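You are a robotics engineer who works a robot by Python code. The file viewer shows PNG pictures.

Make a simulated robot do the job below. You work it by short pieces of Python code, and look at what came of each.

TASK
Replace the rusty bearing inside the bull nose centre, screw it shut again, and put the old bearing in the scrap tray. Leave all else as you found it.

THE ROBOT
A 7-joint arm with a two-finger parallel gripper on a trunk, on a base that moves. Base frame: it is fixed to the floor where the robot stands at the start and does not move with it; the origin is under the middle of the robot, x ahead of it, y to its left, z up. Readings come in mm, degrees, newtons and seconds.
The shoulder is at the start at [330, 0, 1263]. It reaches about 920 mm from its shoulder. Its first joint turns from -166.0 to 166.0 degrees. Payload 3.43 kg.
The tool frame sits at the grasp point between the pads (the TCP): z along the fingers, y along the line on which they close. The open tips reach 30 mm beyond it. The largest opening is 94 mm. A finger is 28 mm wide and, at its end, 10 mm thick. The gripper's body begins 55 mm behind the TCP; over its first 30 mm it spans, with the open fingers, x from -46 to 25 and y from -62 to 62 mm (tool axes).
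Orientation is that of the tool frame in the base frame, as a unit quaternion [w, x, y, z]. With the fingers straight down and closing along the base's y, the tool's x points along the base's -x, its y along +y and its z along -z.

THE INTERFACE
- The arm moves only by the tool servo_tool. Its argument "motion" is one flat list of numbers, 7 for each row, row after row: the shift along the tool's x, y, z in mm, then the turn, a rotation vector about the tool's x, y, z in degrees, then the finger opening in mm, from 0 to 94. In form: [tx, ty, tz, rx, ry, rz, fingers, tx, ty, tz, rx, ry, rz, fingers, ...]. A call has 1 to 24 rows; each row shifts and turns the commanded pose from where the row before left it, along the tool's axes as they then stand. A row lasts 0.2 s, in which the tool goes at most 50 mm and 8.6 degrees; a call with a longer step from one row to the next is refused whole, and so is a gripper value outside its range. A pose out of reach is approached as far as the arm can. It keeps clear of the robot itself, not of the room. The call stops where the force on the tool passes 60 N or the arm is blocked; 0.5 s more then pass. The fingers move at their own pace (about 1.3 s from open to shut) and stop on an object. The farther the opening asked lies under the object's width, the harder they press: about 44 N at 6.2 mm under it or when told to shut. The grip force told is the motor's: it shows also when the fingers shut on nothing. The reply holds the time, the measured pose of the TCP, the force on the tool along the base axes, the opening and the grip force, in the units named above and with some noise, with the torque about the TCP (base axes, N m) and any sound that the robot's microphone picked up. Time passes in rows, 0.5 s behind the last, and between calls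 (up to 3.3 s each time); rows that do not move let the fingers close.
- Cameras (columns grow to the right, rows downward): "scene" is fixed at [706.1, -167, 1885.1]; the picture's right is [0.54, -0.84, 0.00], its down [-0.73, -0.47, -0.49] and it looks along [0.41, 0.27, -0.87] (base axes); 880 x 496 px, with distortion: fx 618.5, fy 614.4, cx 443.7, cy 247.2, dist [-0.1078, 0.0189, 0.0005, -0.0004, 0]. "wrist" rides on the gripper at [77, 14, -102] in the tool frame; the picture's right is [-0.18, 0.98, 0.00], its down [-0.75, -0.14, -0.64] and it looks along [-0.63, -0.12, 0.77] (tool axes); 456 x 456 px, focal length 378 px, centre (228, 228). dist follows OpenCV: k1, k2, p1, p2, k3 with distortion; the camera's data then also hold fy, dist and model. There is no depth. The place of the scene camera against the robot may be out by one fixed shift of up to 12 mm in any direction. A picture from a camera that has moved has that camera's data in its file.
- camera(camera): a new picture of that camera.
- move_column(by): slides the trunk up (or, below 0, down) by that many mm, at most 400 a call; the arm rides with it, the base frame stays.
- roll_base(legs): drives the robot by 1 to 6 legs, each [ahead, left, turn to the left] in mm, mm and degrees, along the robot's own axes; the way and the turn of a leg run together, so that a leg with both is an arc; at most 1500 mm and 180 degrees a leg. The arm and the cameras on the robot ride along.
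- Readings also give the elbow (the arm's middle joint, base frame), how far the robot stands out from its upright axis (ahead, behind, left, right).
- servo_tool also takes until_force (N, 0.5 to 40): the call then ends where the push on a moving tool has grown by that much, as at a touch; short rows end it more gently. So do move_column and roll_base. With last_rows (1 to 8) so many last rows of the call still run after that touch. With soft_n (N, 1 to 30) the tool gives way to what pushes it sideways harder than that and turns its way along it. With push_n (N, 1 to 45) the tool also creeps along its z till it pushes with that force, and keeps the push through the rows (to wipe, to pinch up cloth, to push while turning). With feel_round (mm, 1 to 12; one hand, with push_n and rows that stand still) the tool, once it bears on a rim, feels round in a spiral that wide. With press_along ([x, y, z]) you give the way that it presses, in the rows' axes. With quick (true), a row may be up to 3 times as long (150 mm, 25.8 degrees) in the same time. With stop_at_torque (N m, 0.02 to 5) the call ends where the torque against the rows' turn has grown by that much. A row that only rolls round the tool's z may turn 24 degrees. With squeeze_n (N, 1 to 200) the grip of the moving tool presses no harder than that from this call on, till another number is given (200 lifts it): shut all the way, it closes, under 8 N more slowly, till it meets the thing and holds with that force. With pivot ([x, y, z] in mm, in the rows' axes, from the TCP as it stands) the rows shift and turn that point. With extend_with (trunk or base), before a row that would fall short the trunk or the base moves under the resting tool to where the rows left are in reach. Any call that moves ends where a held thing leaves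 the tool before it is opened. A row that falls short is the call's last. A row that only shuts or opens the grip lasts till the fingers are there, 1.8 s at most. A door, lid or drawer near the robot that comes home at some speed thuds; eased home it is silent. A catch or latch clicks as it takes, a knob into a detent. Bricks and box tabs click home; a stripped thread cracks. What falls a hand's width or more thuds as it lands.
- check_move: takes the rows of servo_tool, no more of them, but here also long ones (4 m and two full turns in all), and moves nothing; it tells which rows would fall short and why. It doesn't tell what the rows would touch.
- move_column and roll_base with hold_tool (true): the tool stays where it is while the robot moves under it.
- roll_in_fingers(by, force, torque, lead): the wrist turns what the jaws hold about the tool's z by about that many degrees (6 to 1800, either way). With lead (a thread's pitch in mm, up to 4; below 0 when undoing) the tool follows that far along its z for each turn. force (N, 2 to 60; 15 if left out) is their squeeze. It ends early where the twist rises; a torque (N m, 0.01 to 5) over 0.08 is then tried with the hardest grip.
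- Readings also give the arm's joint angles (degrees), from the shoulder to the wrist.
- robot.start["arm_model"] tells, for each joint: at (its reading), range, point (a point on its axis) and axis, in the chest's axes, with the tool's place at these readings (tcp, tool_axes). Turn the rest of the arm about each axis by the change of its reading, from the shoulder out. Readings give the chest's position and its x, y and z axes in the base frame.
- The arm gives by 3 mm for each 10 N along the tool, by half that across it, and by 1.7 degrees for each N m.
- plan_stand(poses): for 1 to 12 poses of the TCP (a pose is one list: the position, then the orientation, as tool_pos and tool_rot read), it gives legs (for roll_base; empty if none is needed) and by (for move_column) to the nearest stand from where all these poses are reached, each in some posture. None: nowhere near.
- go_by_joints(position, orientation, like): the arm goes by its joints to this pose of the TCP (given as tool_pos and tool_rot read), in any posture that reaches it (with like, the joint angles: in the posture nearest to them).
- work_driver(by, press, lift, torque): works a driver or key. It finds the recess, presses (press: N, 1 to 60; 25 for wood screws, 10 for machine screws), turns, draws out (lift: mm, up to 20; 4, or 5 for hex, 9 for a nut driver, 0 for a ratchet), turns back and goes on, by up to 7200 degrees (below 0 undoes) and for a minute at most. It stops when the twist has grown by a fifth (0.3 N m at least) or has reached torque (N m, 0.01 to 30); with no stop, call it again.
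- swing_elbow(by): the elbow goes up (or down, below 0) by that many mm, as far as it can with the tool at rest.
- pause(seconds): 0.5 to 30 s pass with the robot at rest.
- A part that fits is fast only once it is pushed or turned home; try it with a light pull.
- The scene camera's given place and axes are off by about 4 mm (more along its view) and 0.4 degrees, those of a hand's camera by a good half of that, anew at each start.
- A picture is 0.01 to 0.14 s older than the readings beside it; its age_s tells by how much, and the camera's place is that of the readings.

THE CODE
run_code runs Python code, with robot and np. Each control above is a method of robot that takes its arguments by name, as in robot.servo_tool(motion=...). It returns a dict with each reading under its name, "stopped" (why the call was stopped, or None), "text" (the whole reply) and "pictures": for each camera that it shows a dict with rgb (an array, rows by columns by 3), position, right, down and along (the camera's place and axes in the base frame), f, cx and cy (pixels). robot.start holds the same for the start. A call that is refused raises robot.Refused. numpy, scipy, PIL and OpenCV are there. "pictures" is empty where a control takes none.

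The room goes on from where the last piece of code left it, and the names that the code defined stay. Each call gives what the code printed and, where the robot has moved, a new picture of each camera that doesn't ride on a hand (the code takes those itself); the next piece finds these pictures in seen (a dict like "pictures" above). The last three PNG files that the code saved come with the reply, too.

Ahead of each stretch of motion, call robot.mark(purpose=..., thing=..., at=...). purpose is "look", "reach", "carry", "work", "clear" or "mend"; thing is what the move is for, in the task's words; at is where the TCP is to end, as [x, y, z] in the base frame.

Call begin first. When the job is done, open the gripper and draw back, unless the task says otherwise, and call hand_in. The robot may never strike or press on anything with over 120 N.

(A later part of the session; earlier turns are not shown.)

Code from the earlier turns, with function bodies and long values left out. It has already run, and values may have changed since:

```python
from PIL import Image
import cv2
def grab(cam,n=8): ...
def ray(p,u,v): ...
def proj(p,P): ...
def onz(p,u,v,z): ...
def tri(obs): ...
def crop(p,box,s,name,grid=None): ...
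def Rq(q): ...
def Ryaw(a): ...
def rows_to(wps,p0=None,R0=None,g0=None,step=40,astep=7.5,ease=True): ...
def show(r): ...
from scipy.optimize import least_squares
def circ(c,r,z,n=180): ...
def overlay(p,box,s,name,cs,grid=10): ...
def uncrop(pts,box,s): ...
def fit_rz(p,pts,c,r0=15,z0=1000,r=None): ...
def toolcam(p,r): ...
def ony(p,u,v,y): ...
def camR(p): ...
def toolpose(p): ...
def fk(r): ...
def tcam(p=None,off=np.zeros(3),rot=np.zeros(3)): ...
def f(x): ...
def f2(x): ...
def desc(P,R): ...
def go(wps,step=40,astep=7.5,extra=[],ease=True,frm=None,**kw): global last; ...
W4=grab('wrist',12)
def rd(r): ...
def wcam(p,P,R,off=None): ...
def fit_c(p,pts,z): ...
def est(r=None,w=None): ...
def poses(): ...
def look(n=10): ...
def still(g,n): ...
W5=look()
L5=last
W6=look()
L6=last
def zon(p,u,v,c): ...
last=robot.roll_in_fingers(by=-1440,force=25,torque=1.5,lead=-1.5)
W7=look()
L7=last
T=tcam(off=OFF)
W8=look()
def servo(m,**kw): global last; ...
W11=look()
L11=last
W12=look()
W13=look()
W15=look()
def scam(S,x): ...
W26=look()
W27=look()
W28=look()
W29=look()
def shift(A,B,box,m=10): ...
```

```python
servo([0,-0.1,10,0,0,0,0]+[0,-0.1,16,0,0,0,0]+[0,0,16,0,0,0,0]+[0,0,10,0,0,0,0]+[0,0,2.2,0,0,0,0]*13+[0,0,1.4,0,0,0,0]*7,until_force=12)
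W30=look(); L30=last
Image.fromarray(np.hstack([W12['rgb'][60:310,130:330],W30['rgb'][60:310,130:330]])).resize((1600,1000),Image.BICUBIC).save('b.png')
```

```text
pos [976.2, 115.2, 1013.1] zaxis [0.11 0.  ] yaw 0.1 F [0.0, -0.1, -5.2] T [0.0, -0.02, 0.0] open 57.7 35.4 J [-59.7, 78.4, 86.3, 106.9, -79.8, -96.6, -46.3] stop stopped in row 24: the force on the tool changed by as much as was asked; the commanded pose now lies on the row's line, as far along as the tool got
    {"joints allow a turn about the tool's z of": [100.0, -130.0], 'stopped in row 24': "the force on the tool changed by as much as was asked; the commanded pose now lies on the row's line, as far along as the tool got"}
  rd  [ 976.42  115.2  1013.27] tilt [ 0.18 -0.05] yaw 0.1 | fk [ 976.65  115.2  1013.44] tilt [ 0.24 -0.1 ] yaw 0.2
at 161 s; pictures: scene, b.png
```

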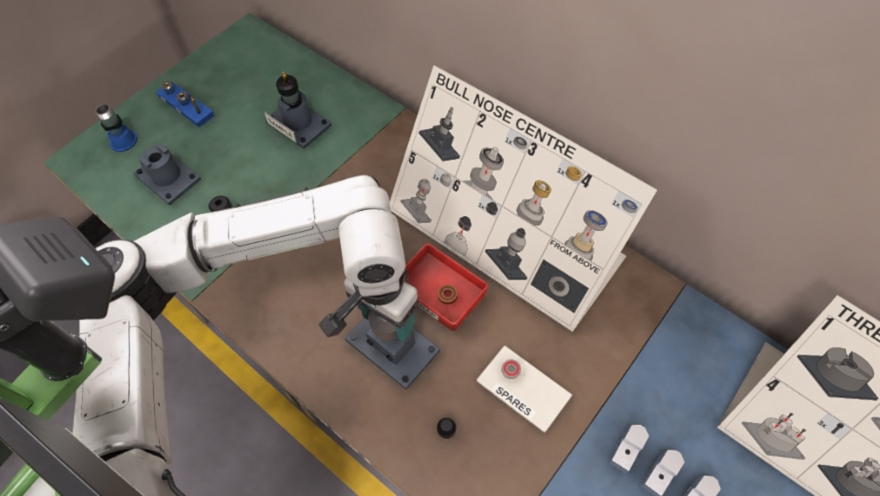

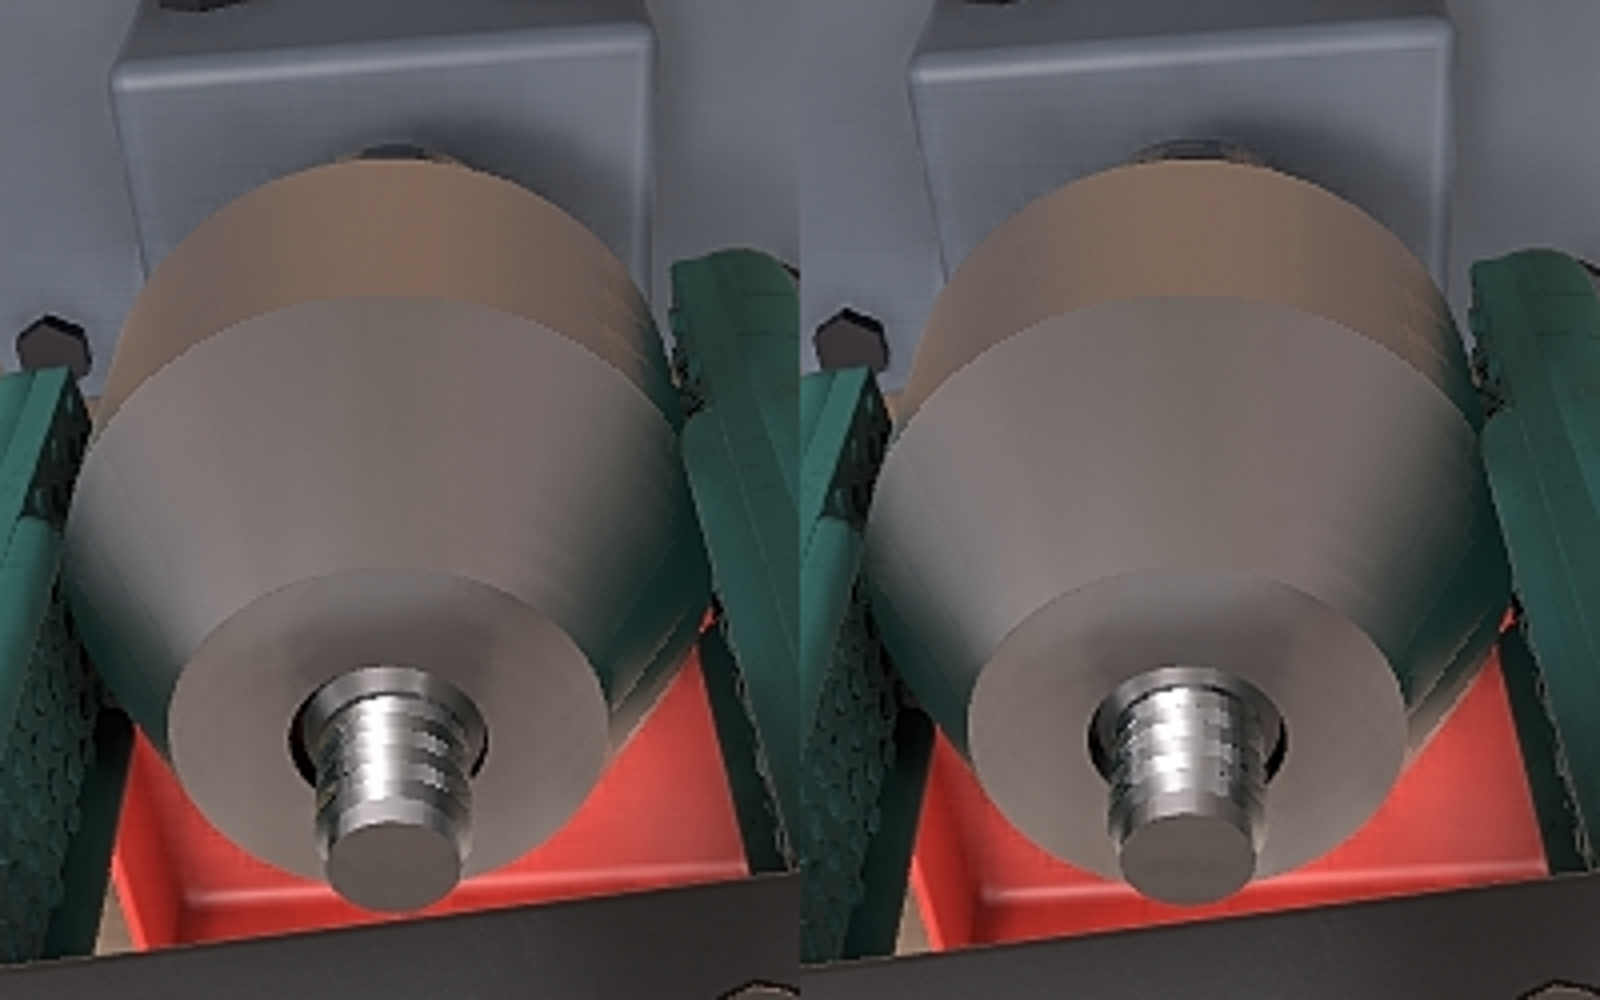

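```python
robot.mark(purpose='clear',thing='bull nose',at=[976.4,115.8,1084])
servo([0,0,0,0,0,0,76])
W31=look(); crop(W31,(100,60,360,320),3,'a.png',10)
robot.mark(purpose='reach',thing='cap nut of the bull nose centre',at=[905.6,-39.8,913.5])
NUT=np.array([905.6,-39.8])
go([([976.4,115.8,1084],Ryaw(0),76),([950,55,1088],Ryaw(14),50),([915,-18,1040],Ryaw(34),50),([*NUT,975],Ryaw(45),50),([*NUT,915],Ryaw(45),50)],step=28)
W32=look(); L32=last
Image.fromarray(np.hstack([W8['rgb'][110:260,130:330],W32['rgb'][110:260,130:330]])).resize((1600,600),Image.BICUBIC).save('b.png')
```

```text
pos [976.5, 115.3, 1012.7] zaxis [0.11 0.  ] yaw 0.1 F [-0.1, 0.2, -0.2] T [-0.02, 0.01, 0.0] open 76.4 0.0 J [-59.7, 78.3, 86.3, 106.8, -79.7, -96.6, -46.2] stop None
    {'mean force': [-0.65, 0.03, -0.98], "joints allow a turn about the tool's z of": [100.0, -130.0]}
  rd  [ 976.8   115.37 1012.87] tilt [ 0.18 -0.06] yaw 0.1 | fk [ 977.1   115.43 1013.04] tilt [ 0.25 -0.11] yaw 0.2
pos [905.5, -40.5, 914.7] zaxis [-0.28  0.38] yaw 45.2 F [0.1, 0.1, 0.2] T [0.02, 0.01, -0.01] open 49.9 0.0 J [-42.1, 70.5, 98.3, 113.4, -69.0, -90.9, -117.6] stop None
    {"joints allow a turn about the tool's z of": [290.0, -70.0]}
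  rd  [905.48 -40.4  914.16] tilt [-0.27  0.39] yaw 45.1 | fk [905.46 -40.31 913.62] tilt [-0.25  0.39] yaw 45.0
at 165 s; pictures: scene, a.png, b.png
```

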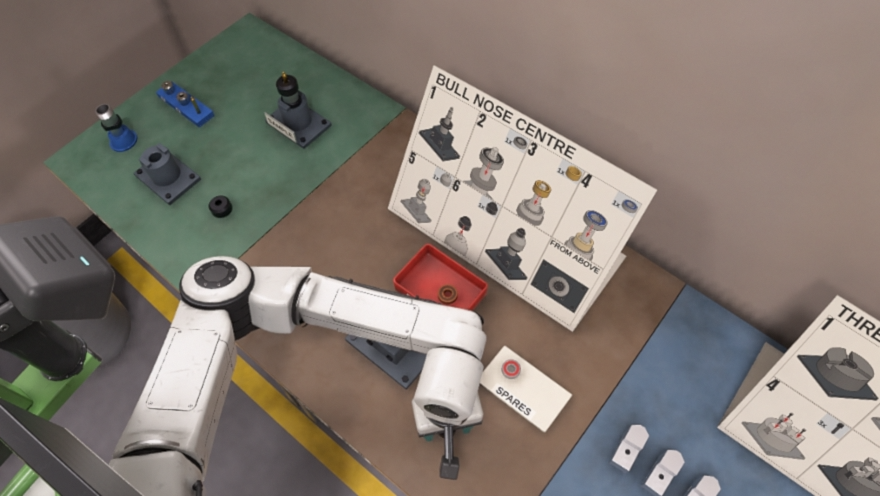

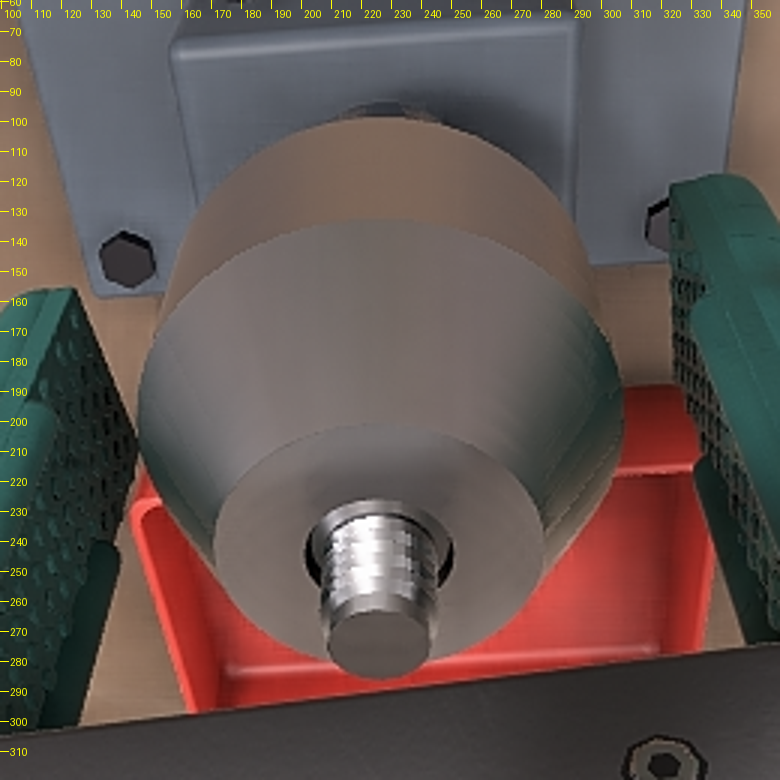

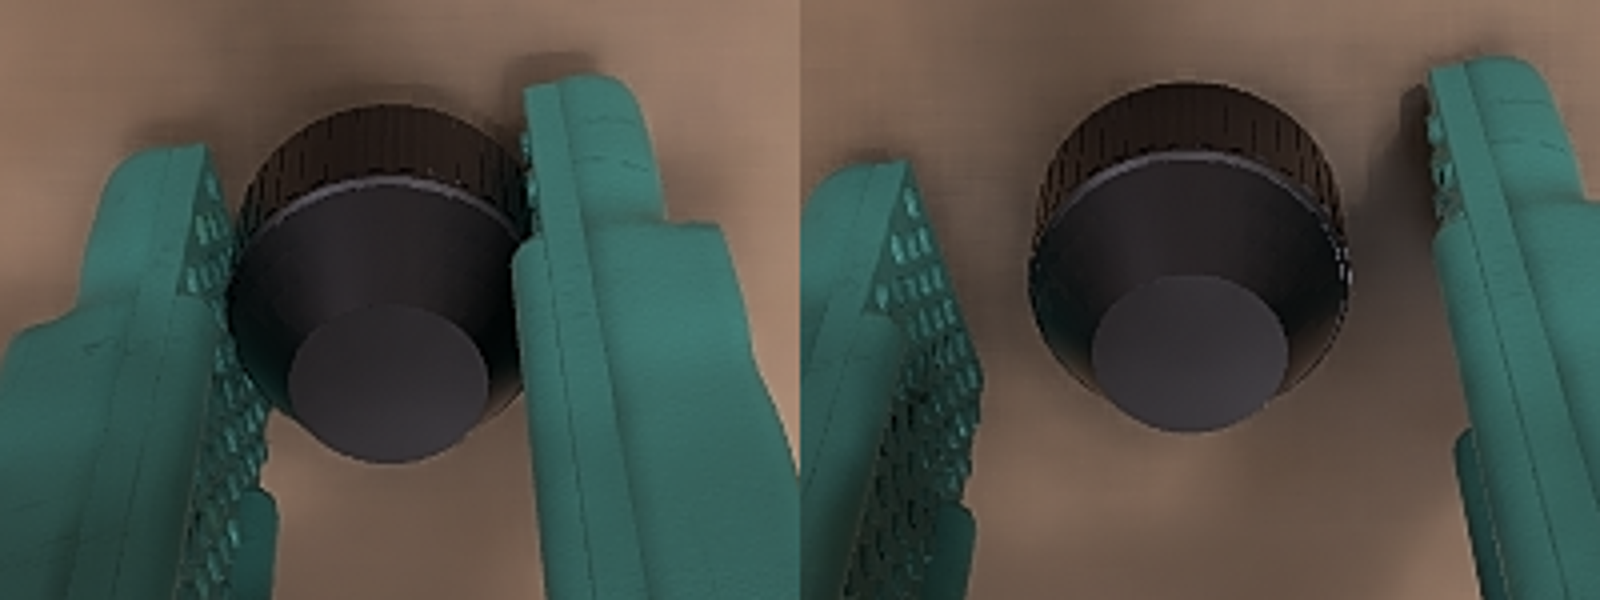

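```python
servo(still(0,1),squeeze_n=25)
robot.mark(purpose='carry',thing='cap nut of the bull nose centre',at=[977,116.2,1069])
wp=[([*NUT,975],Ryaw(48),0),([917,-15,1045],Ryaw(64),0),([955,68,1096],Ryaw(88),0),([977,116.2,1086],Ryaw(104.5),0)]
print(robot.check_move(motion=rows_to(wp))['text'])
go(wp,step=30)
W33=look(); L33=last
Image.fromarray(np.hstack([W7['rgb'][30:250,130:330],W33['rgb'][30:250,130:330]])).resize((1600,880),Image.BICUBIC).save('b.png')
```

```text
pos [905.2, -40.2, 914.9] zaxis [-0.3   0.12] yaw 45.0 F [-2.4, 0.2, 1.3] T [0.0, 0.03, 0.04] open 29.5 26.1 J [-42.3, 70.4, 98.2, 113.5, -69.0, -90.9, -117.5] stop None
    {'mean force': [-0.35, -0.07, 0.68], "joints allow a turn about the tool's z of": [290.0, -70.0]}
  rd  [905.3  -40.02 914.47] tilt [-0.27  0.17] yaw 45.0 | fk [905.4  -39.84 914.05] tilt [-0.25  0.22] yaw 45.1
every row is in reach
pos [975.7, 118.5, 1084.1] zaxis [ 0.5 -0.1] yaw 104.5 F [-0.3, -0.1, -0.7] T [0.02, -0.04, -0.03] open 29.5 26.7 J [-58.5, 82.1, 77.9, 107.0, -85.5, -103.5, -151.6] stop None
    {"joints allow a turn about the tool's z of": [30.0, -20.0]}
  rd  [ 975.65  118.14 1084.79] tilt [ 0.48 -0.06] yaw 104.6 | fk [ 975.61  117.77 1085.48] tilt [ 0.45 -0.02] yaw 104.6
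at 170 s; pictures: scene, b.png
```

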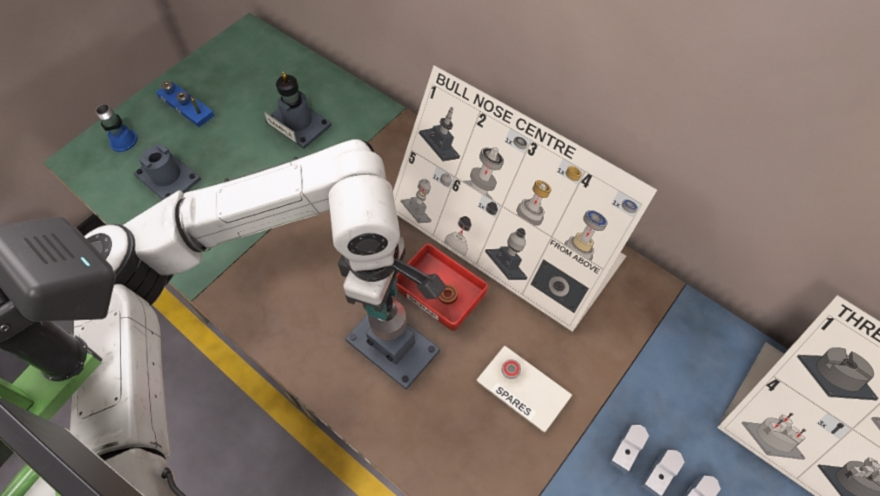

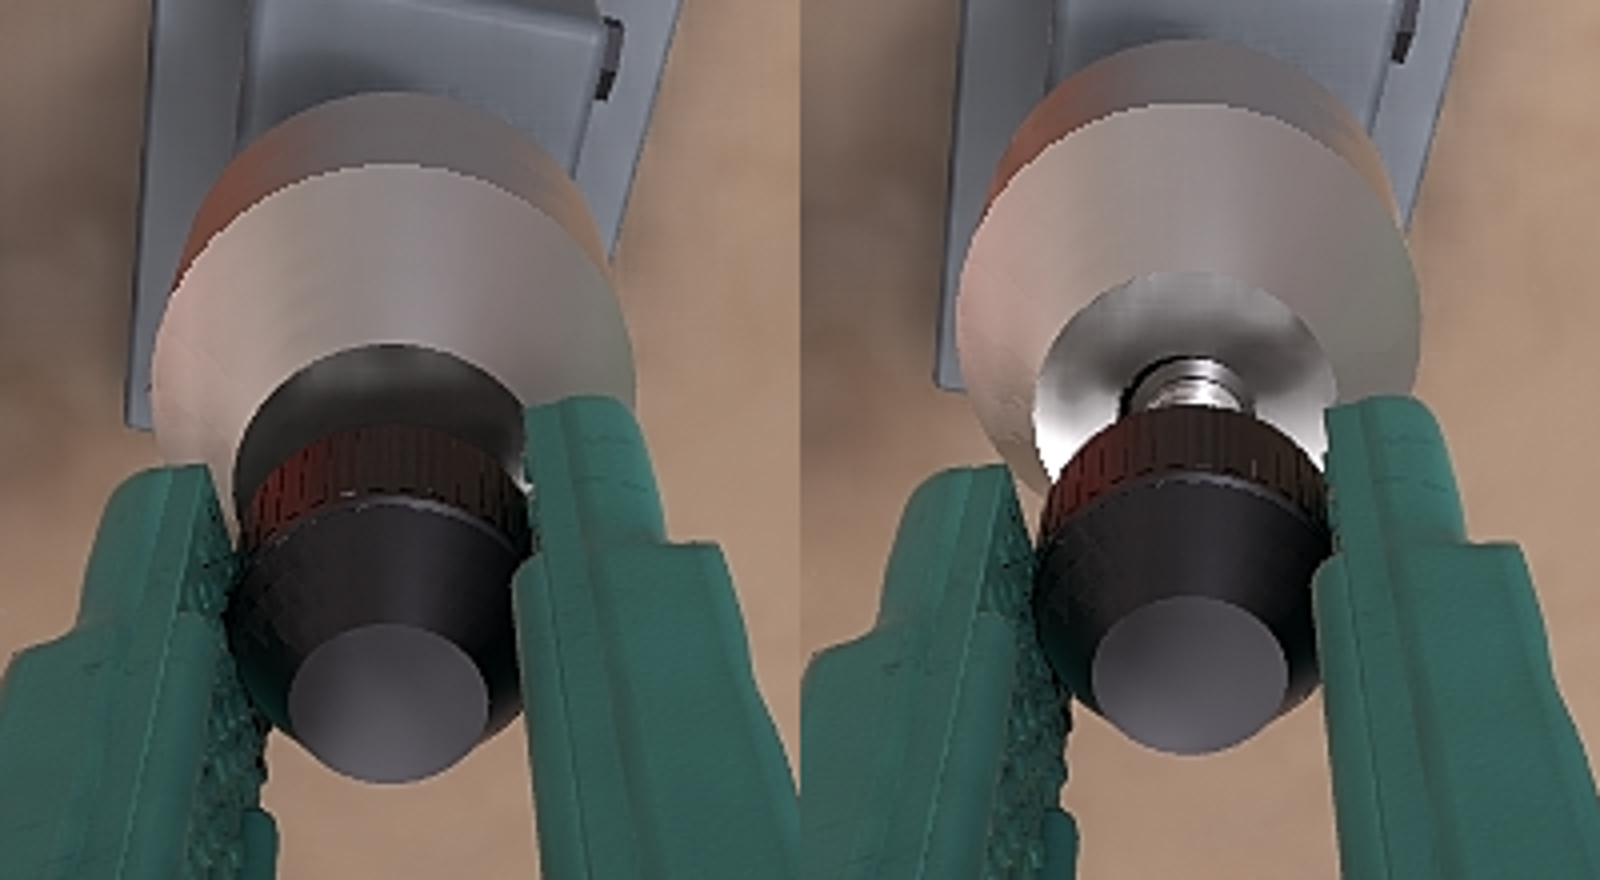

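```python
def edgefit(p,c,r,z,a0,a1,wid=1.6,n=40):
    from scipy.ndimage import map_coordinates,gaussian_filter
    g=gaussian_filter(p['rgb'].astype(float),(0.7,0.7,0)); pts=[]
    for it in range(3):
        pts=[]
        for a in np.radians(np.linspace(a0,a1,n)):
            rr=r+np.linspace(-wid,wid,33); P=np.stack([c[0]+rr*np.cos(a),c[1]+rr*np.sin(a),np.full(33,z)],1); uv=proj(p,P)
            v=np.stack([map_coordinates(g[...,k],[uv[:,1],uv[:,0]],order=3) for k in range(3)],1)
            e=np.linalg.norm(np.gradient(v,axis=0),axis=1); pts.append(P[e.argmax(),:2])
        X=np.array(pts); s=least_squares(lambda x:np.linalg.norm(X-x,axis=1)-r,c,loss='soft_l1',f_scale=.2); c=s.x
    return c.round(2),round(float(np.std(s.fun)),2)
for nm,W,L,yaw in [('W5',W5,L5,-45),('W6',W6,L6,14),('W7',W7,L7,104),('W33',W33,L33,104),('W11',W11,L11,0)]:
    print(nm,desc(*rd(L)),edgefit(W,np.array([976.8,116.8]),28.75,1007.5,yaw+170-85,yaw+170+85),edgefit(W,np.array([976.8,116.8]),17.3,1028,yaw+170-60,yaw+170+60,wid=1.2))
print([onz(T,*uncrop([(389.5,675)],(130,30,330,250),4)[0],z).round(2) for z in [8,9,10]])
```

```text
W5 [ 975.95  116.04 1061.28] tilt [ 0.01 -0.03] yaw -45.1 (array([976.37, 115.4 ]), 0.38) (array([976.26, 115.44]), 0.35)
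W6 [ 977.65  116.79 1066.56] tilt [ 0.85 -0.19] yaw 13.7 (array([977.77, 116.68]), 0.38) (array([977.61, 116.46]), 0.22)
W7 [ 976.98  116.25 1072.26] tilt [ 0.13 -0.05] yaw 104.5 (array([976.6 , 117.63]), 0.25) (array([976.78, 117.43]), 0.23)
W33 [ 975.65  118.14 1084.79] tilt [ 0.48 -0.06] yaw 104.6 (array([976.56, 116.73]), 0.23) (array([976.64, 116.62]), 0.28)
W11 [ 977.13  115.79 1085.65] tilt [0.17 0.01] yaw -0.2 (array([977.87, 116.99]), 0.33) (array([977.69, 116.86]), 0.04)
[array([0.94, 0.22, 8.  ]), array([0.24, 0.09, 9.  ]), array([-0.45, -0.05, 10.  ])]
at 170 s; pictures: none, as the robot has not moved
```

```python
go([([976.85,115.9,1080],Ryaw(104.5),0)],step=3,ease=False,extra=[0,0,1.3,0,0,0,0]*14,until_force=5)
W34=look(); L34=last
print(edgefit(W34,np.array([976.8,116.8]),28.75,1007.5,104+85,104+255))
Image.fromarray(np.hstack([W7['rgb'][30:250,130:330],W34['rgb'][30:250,130:330]])).resize((1600,880),Image.BICUBIC).save('b.png')
```

```text
pos [976.2, 115.4, 1071.3] zaxis [-0.27  0.21] yaw 104.6 F [-0.5, -1.0, -1.1] T [0.02, -0.02, 0.0] open 29.5 26.2 J [-58.3, 82.3, 80.4, 106.6, -85.3, -101.8, -151.7] stop stopped in row 12: the force on the tool changed by as much as was asked; the commanded pose now lies on the row's line, as far along as the tool got
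    {"joints allow a turn about the tool's z of": [30.0, -20.0], 'stopped in row 12': "the force on the tool changed by as much as was asked; the commanded pose now lies on the row's line, as far along as the tool got"}
  rd  [ 976.06  115.52 1071.32] tilt [-0.31  0.25] yaw 104.6 | fk [ 975.91  115.64 1071.34] tilt [-0.34  0.3 ] yaw 104.6
(array([976.29, 116.83]), 0.27)
at 173 s; pictures: scene, b.png
```

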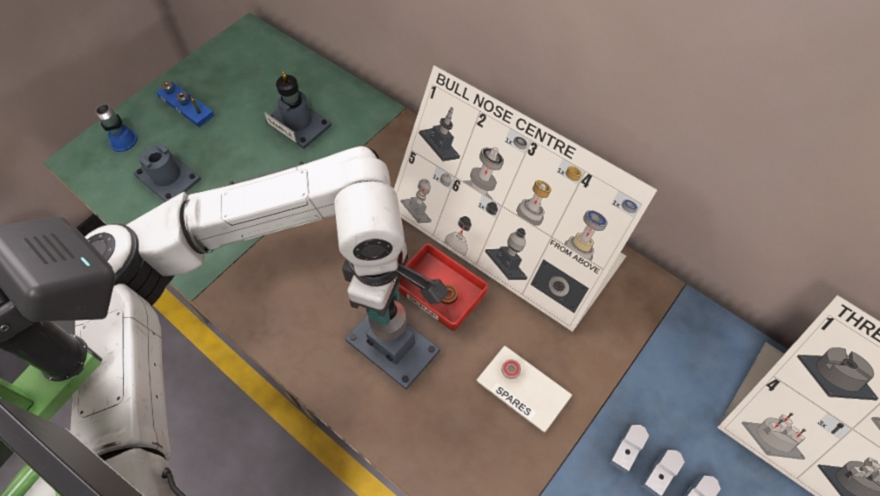

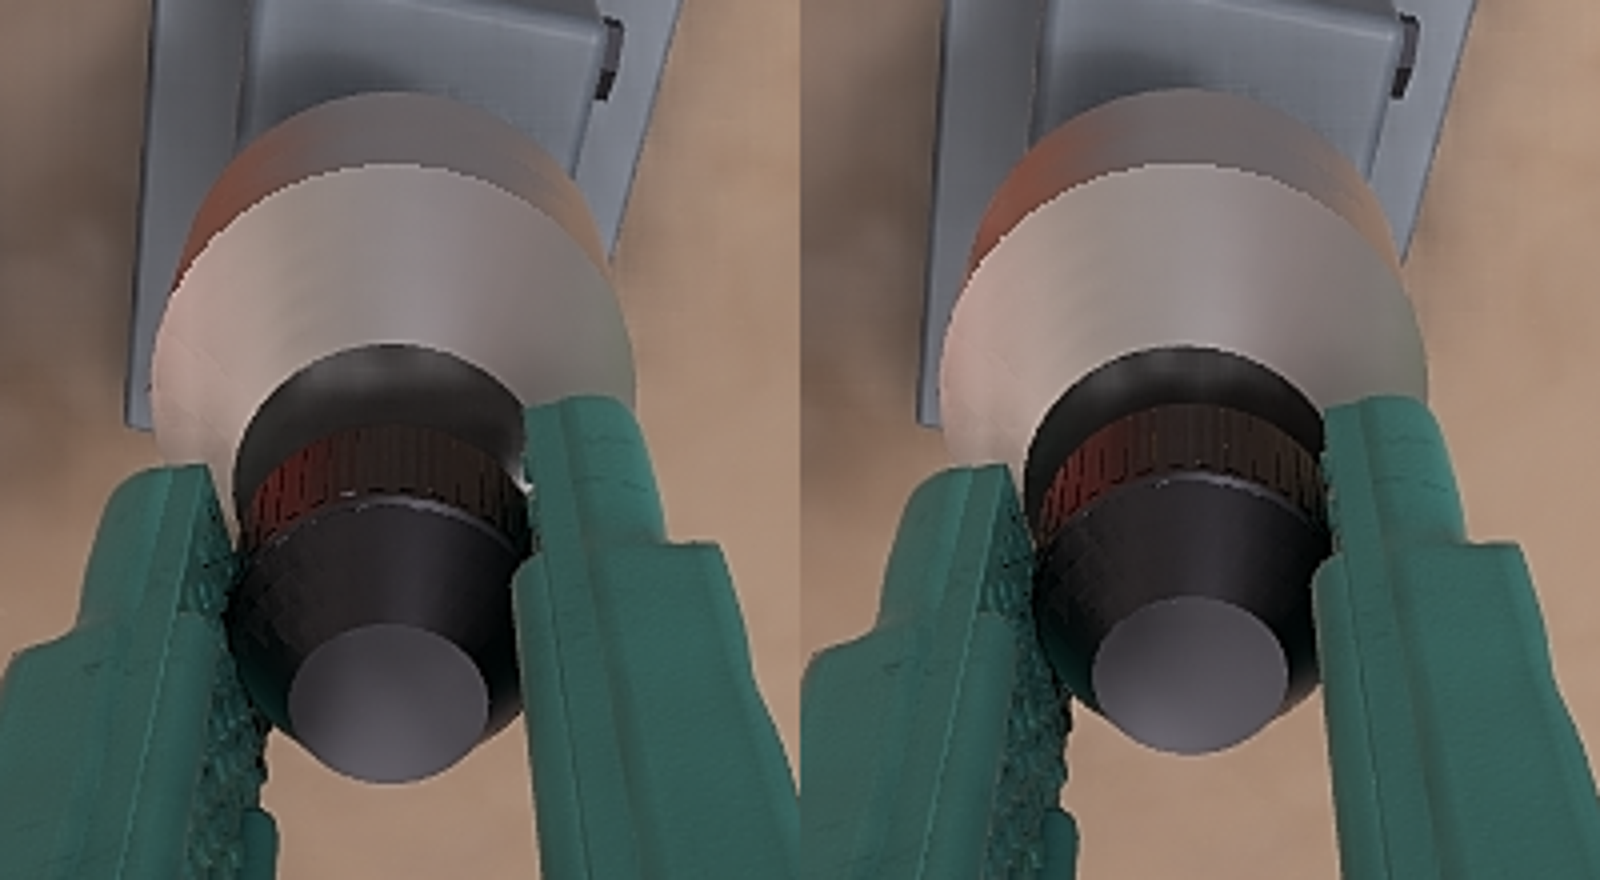

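```python
servo([0,-0.75,0,0,0,0,0]+[0,0,1.0,0,0,0,0]*9,until_force=8)
W35=look(); L35=last
print(edgefit(W35,np.array([976.8,116.8]),28.75,1007.5,104+85,104+255))
Image.fromarray(np.hstack([W34['rgb'][30:250,130:330],W35['rgb'][30:250,130:330]])).resize((1600,880),Image.BICUBIC).save('b.png')
```

```text
pos [976.2, 115.4, 1071.3] zaxis [-0.27  0.21] yaw 104.6 F [-2.4, -0.2, 1.1] T [0.03, 0.0, -0.02] open 29.5 26.3 J [-58.3, 82.2, 80.3, 106.6, -85.2, -101.8, -151.7] stop stopped in row 5: the force on the tool changed by as much as was asked; the commanded pose now lies on the row's line, as far along as the tool got
    {"joints allow a turn about the tool's z of": [30.0, -20.0], 'stopped in row 5': "the force on the tool changed by as much as was asked; the commanded pose now lies on the row's line, as far along as the tool got"}
  rd  [ 976.25  115.46 1071.4 ] tilt [-0.25  0.22] yaw 104.6 | fk [ 976.3   115.51 1071.51] tilt [-0.23  0.23] yaw 104.6
(array([976.56, 116.76]), 0.28)
at 175 s; pictures: scene, b.png
```

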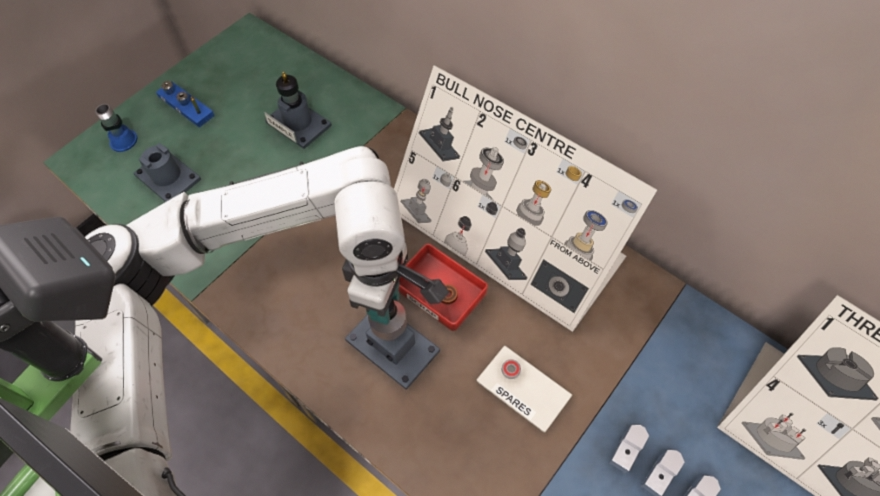

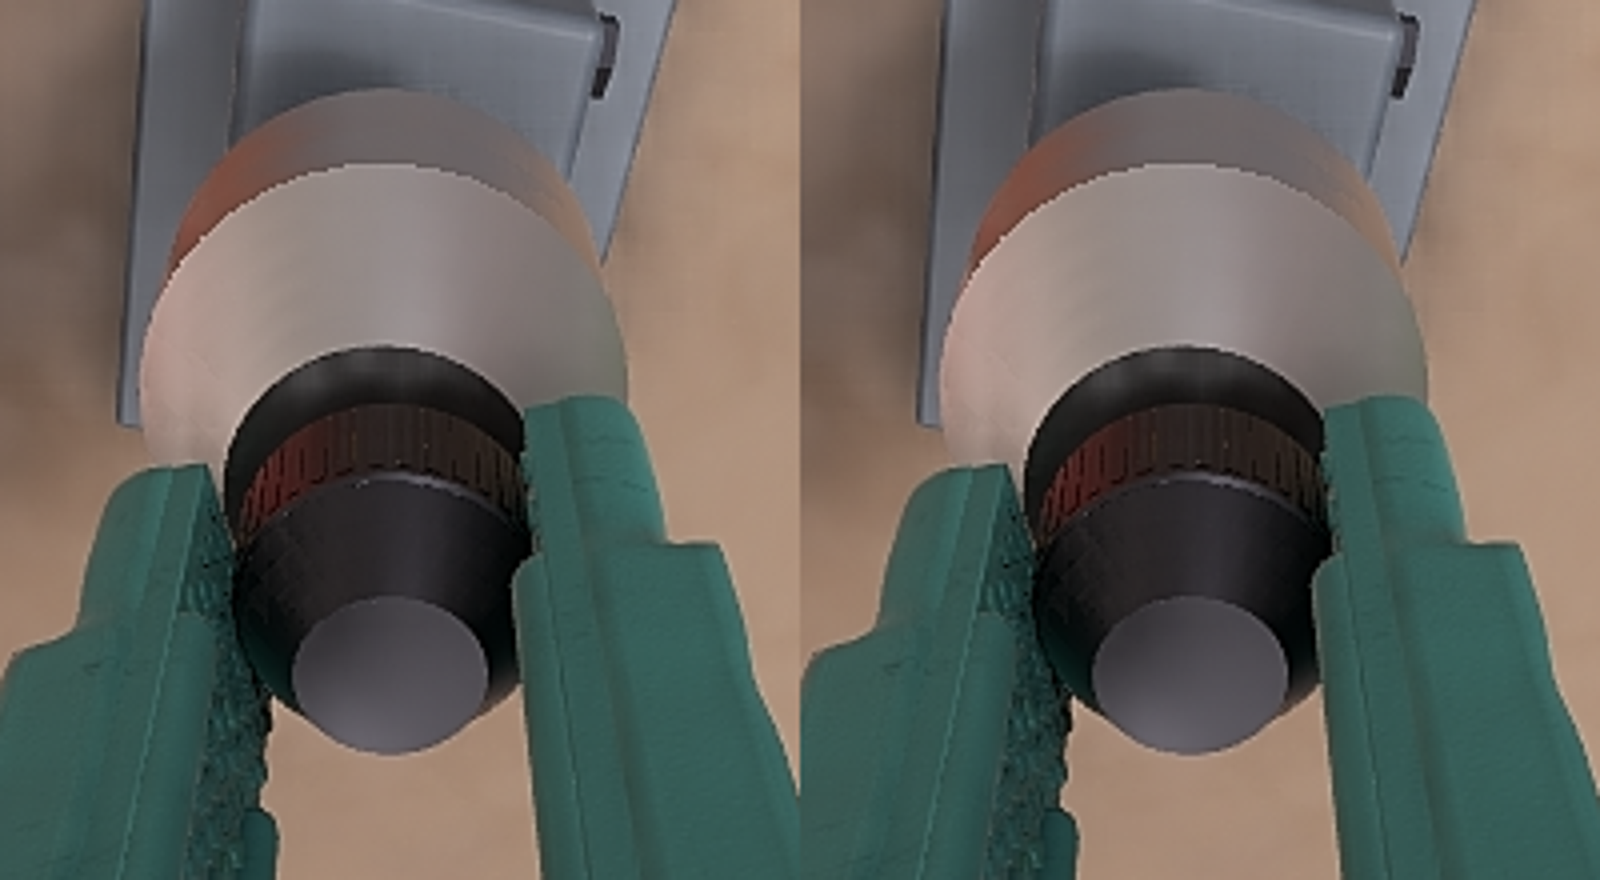

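```python
robot.mark(purpose='work',thing='cap nut of the bull nose centre',at=[976.8,116,1062])
servo([0,0,0,0,0,6,0]+[0,0,0,0,0,12,0]*10+[0,0,0,0,0,6,0]+still(0,2),push_n=5,stop_at_torque=0.4)
W36=look(); L36=last
c,_=edgefit(W36,np.array([976.8,116.3]),28.75,1007.5,-28+85,-28+255);print(c,_)
Image.fromarray(np.hstack([W5['rgb'][30:250,130:330],W36['rgb'][30:250,130:330]])).resize((1600,880),Image.BICUBIC).save('b.png')
```

```text
pos [976.8, 116.3, 1069.6] zaxis [-0.84  0.44] yaw -27.7 F [-7.9, 2.6, 3.7] T [0.17, 0.12, 0.01] open 29.5 25.7 J [-58.2, 82.2, 80.5, 106.3, -85.4, -102.1, -19.4] stop None
    {'mean force': [-7.54, 2.77, 3.88], "joints allow a turn about the tool's z of": [40.0, -150.0]}
  rd  [ 976.1   116.33 1070.12] tilt [-0.82  0.41] yaw -27.6 | fk [ 975.4   116.35 1070.64] tilt [-0.79  0.39] yaw -27.6
[977.71 115.64] 0.16
at 178 s; pictures: scene, b.png
```

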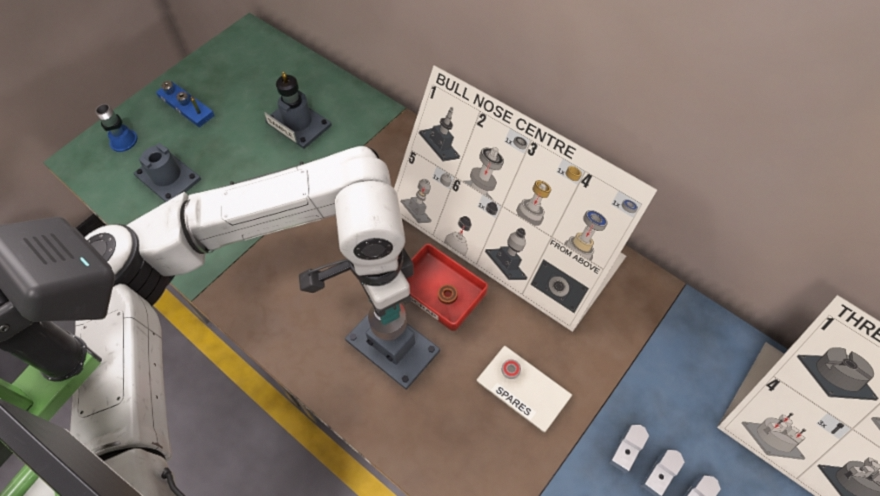

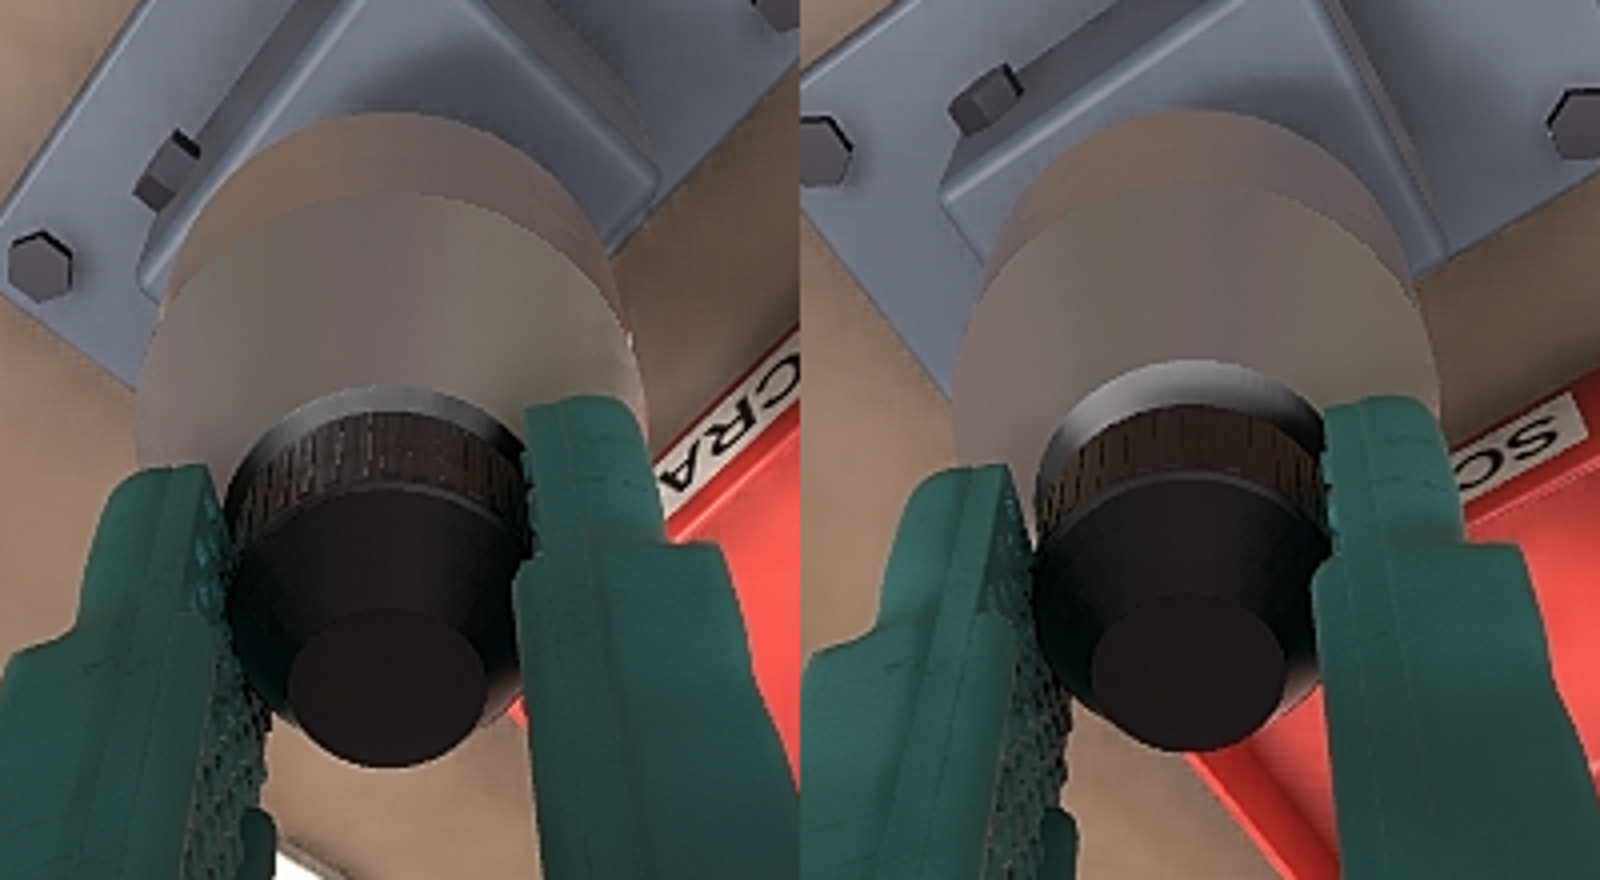

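```python
P,R=rd(last); d=R.inv().apply([-1.3,0.5,0])
servo([d[0],d[1],0,0,0,0,0]+still(0,2))
last=robot.roll_in_fingers(by=720,force=25,torque=0.4,lead=1.5)
print(last['text']); poses()
W37=look(); L37=last; crop(W37,(130,40,330,260),4,'a.png',10)
```

```text
pos [976.7, 116.3, 1069.6] zaxis [-0.84  0.44] yaw -27.7 F [-3.9, 1.2, 3.7] T [0.17, 0.1, -0.01] open 29.5 26.2 J [-58.3, 82.2, 80.5, 106.4, -85.3, -102.0, -19.3] stop None
    {'mean force': [-3.03, 1.85, 3.95], "joints allow a turn about the tool's z of": [40.0, -150.0]}
  rd  [ 976.17  116.48 1070.06] tilt [-0.74  0.42] yaw -27.6 | fk [ 975.64  116.65 1070.52] tilt [-0.64  0.39] yaw -27.6
clock: 228.0
tool_pos: [976.4, 116.0, 1067.8]
tool_rot: [-0.005, 0.24, 0.971, 0.005]
ft_force: [-0.1, 0.0, 0.2]
mean force: [-0.4, 0.35, 0.03]
wrist_torque: [-0.02, 0.0, 0.0]
opening: 45.5
grasp_force: 0.1
joint angles: [-55.5, 70.8, 69.8, 106.9, -75.7, -114.9, -17.0]
elbow: [782.2, 347.3, 1146.9]
trunk travel left (down, up): [-454.0, 156.0]
robot x, y, heading: [228.6, 75.4, 0.2]
stands out: [856.0, 450.0, 357.0, 329.0]
chest position: [552.6, 75.5, 1257.8]
chest axes: [[1.0, 0.0016, -0.0002], [-0.0016, 1.0, -0.0001], [0.0002, 0.0001, 1.0]]
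fingers rolled: 720.0
strokes: 9
  rd  [ 976.32  116.23 1068.34] tilt [-0.39  0.76] yaw -27.7 | fk [ 976.24  116.46 1068.88] tilt [-0.35  0.83] yaw -27.7
at 228 s; pictures: scene, a.png
```

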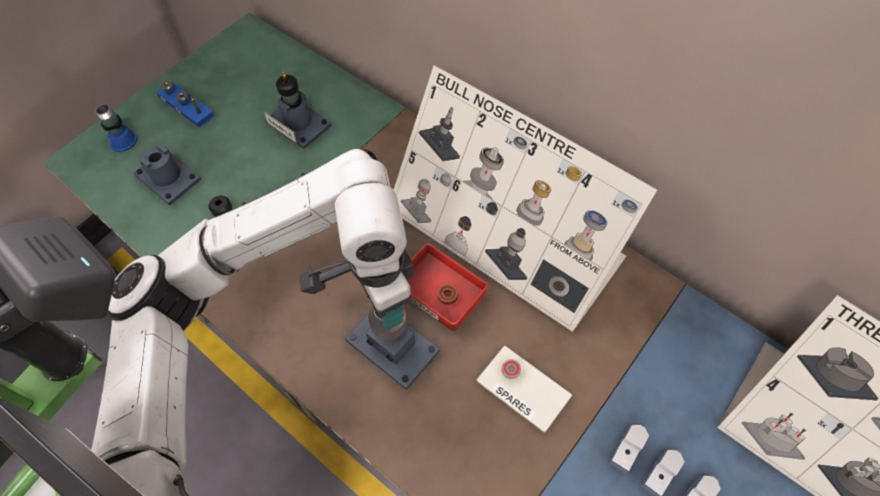

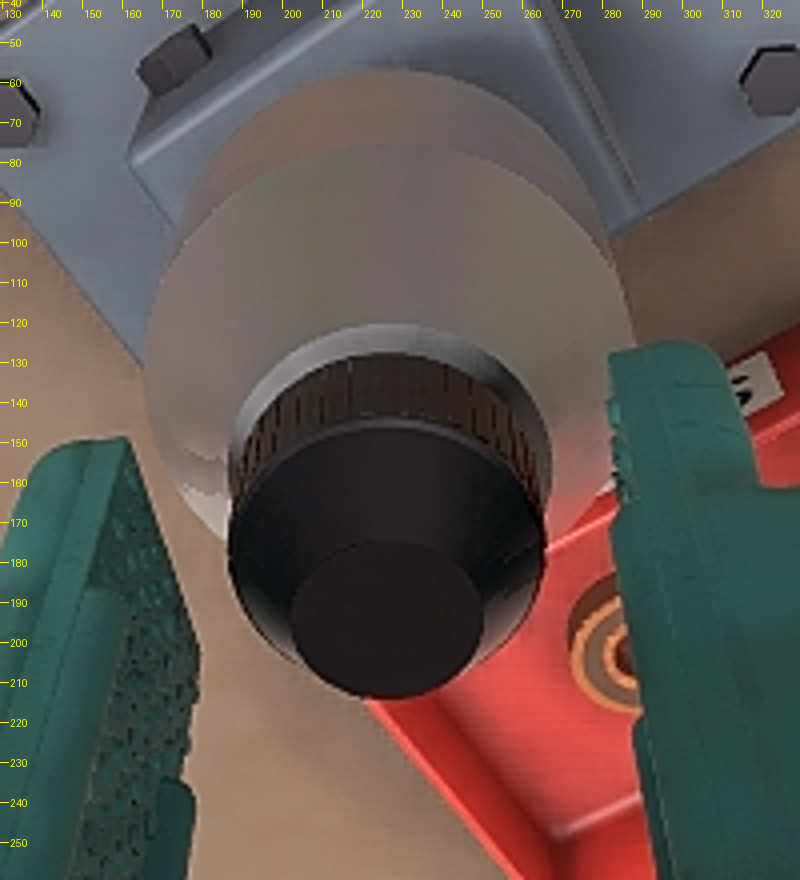

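```python
def nut_h(W,yaw,top):
    c,_=edgefit(W,np.array([976.8,116.3]),17.3,1028,yaw+170-60,yaw+170+60,wid=1.2)
    return c,zon(W,*top,c)
box=(130,40,330,260)
print('first',nut_h(W5,-45,uncrop([(387.5,648)],box,4)[0]))
print('2 turns',nut_h(W6,14,uncrop([(386.5,627.5)],box,4)[0]))
print('set on',nut_h(W35,104,uncrop([(389.5,675)],(130,30,330,250),4)[0]))
print('started',nut_h(W36,-28,uncrop([(388.5,673)],(130,30,330,250),4)[0]))
print('now',nut_h(W37,-28,uncrop([(387.5,618.5)],box,4)[0]))
```

```text
first (array([976.26, 115.44]), array([ 976.21,  115.41, 1052.98]))
2 turns (array([977.61, 116.47]), array([ 977.61,  116.51, 1056.32]))
set on (array([976.69, 116.72]), array([ 976.08,  116.68, 1060.38]))
started (array([977.38, 115.62]), array([ 977.17,  115.36, 1058.12]))
now (array([977.34, 115.73]), array([ 977.15,  115.49, 1054.49]))
at 228 s; pictures: none, as the robot has not moved
```

```python
robot.mark(purpose='work',thing='cap nut of the bull nose centre',at=[976.8,116.1,1061.5])
go([([976.8,116.1,1063.5],Ryaw(75),42)],astep=8)
print(last['elbow'],last['chest position'])
W38=look(); print(edgefit(W38,np.array([976.8,116.6]),17.3,1028,75+110,75+230,wid=1.2))
crop(W38,(130,40,330,260),4,'a.png',10)
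```

```text
pos [976.3, 115.9, 1062.9] zaxis [ 0.03 -0.41] yaw 75.0 F [0.5, 0.4, -0.3] T [0.02, 0.0, -0.01] open 41.8 0.1 J [-59.0, 81.6, 81.3, 107.0, -84.6, -100.4, -121.8] stop None
    {"joints allow a turn about the tool's z of": [30.0, -50.0]}
  rd  [ 975.9   116.02 1062.8 ] tilt [ 0.05 -0.39] yaw 75.0 | fk [ 975.51  116.15 1062.7 ] tilt [ 0.07 -0.37] yaw 75.0
[772.1, 370.7, 1207.9] [552.6, 75.6, 1258.2]
(array([977.33, 115.95]), 0.14)
at 231 s; pictures: scene, a.png
```

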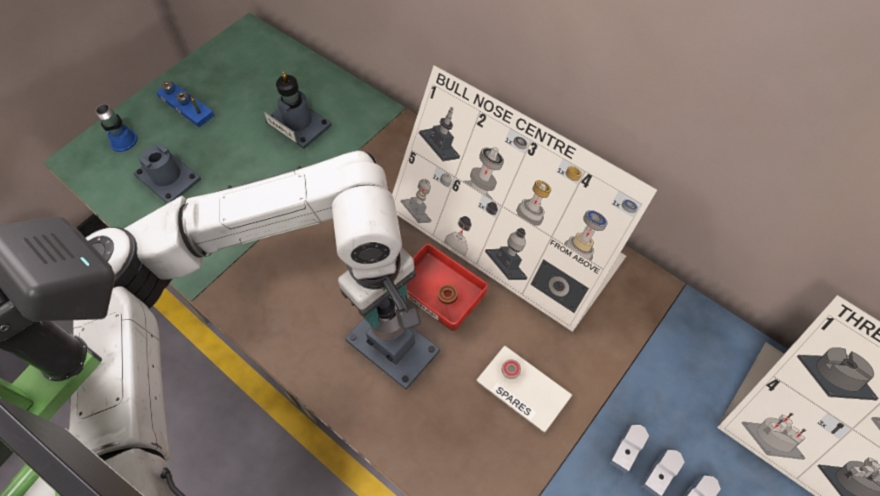

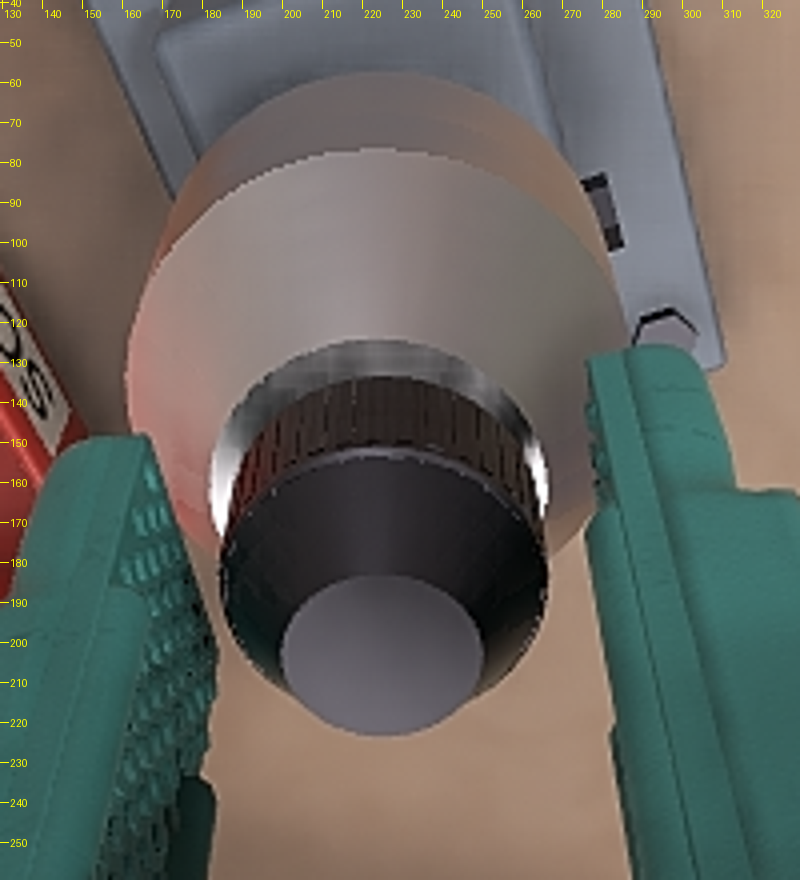

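```python
last=robot.roll_in_fingers(by=1000,force=25,torque=1.0,lead=1.5)
print(last['text']); poses()
W39=look(); L39=last
Image.fromarray(np.hstack([W4['rgb'][40:260,130:330],W39['rgb'][40:260,130:330]])).resize((1600,880),Image.BICUBIC).save('b.png')
```

```text
clock: 290.8
tool_pos: [976.6, 115.9, 1059.2]
tool_rot: [-0.007, -0.467, 0.884, 0.0]
ft_force: [-0.1, -0.7, 0.4]
mean force: [-0.8, 0.14, 0.63]
wrist_torque: [0.0, -0.01, -0.04]
opening: 47.0
grasp_force: 0.1
joint angles: [-55.8, 68.6, 69.4, 106.8, -74.4, -115.0, -99.4]
elbow: [779.8, 345.5, 1135.7]
trunk travel left (down, up): [-453.0, 157.0]
robot x, y, heading: [228.6, 75.4, 0.2]
stands out: [856.0, 450.0, 355.0, 329.0]
chest position: [553.9, 76.3, 1258.0]
chest axes: [[1.0, 0.0016, -0.0002], [-0.0016, 1.0, -0.0001], [0.0002, 0.0001, 1.0]]
fingers rolled: 540.0
strokes: 12
  rd  [ 977.05  116.31 1059.26] tilt [-0.64 -0.34] yaw 55.7 | fk [ 977.51  116.72 1059.31] tilt [-0.58 -0.3 ] yaw 55.7
at 291 s; pictures: scene, b.png
```

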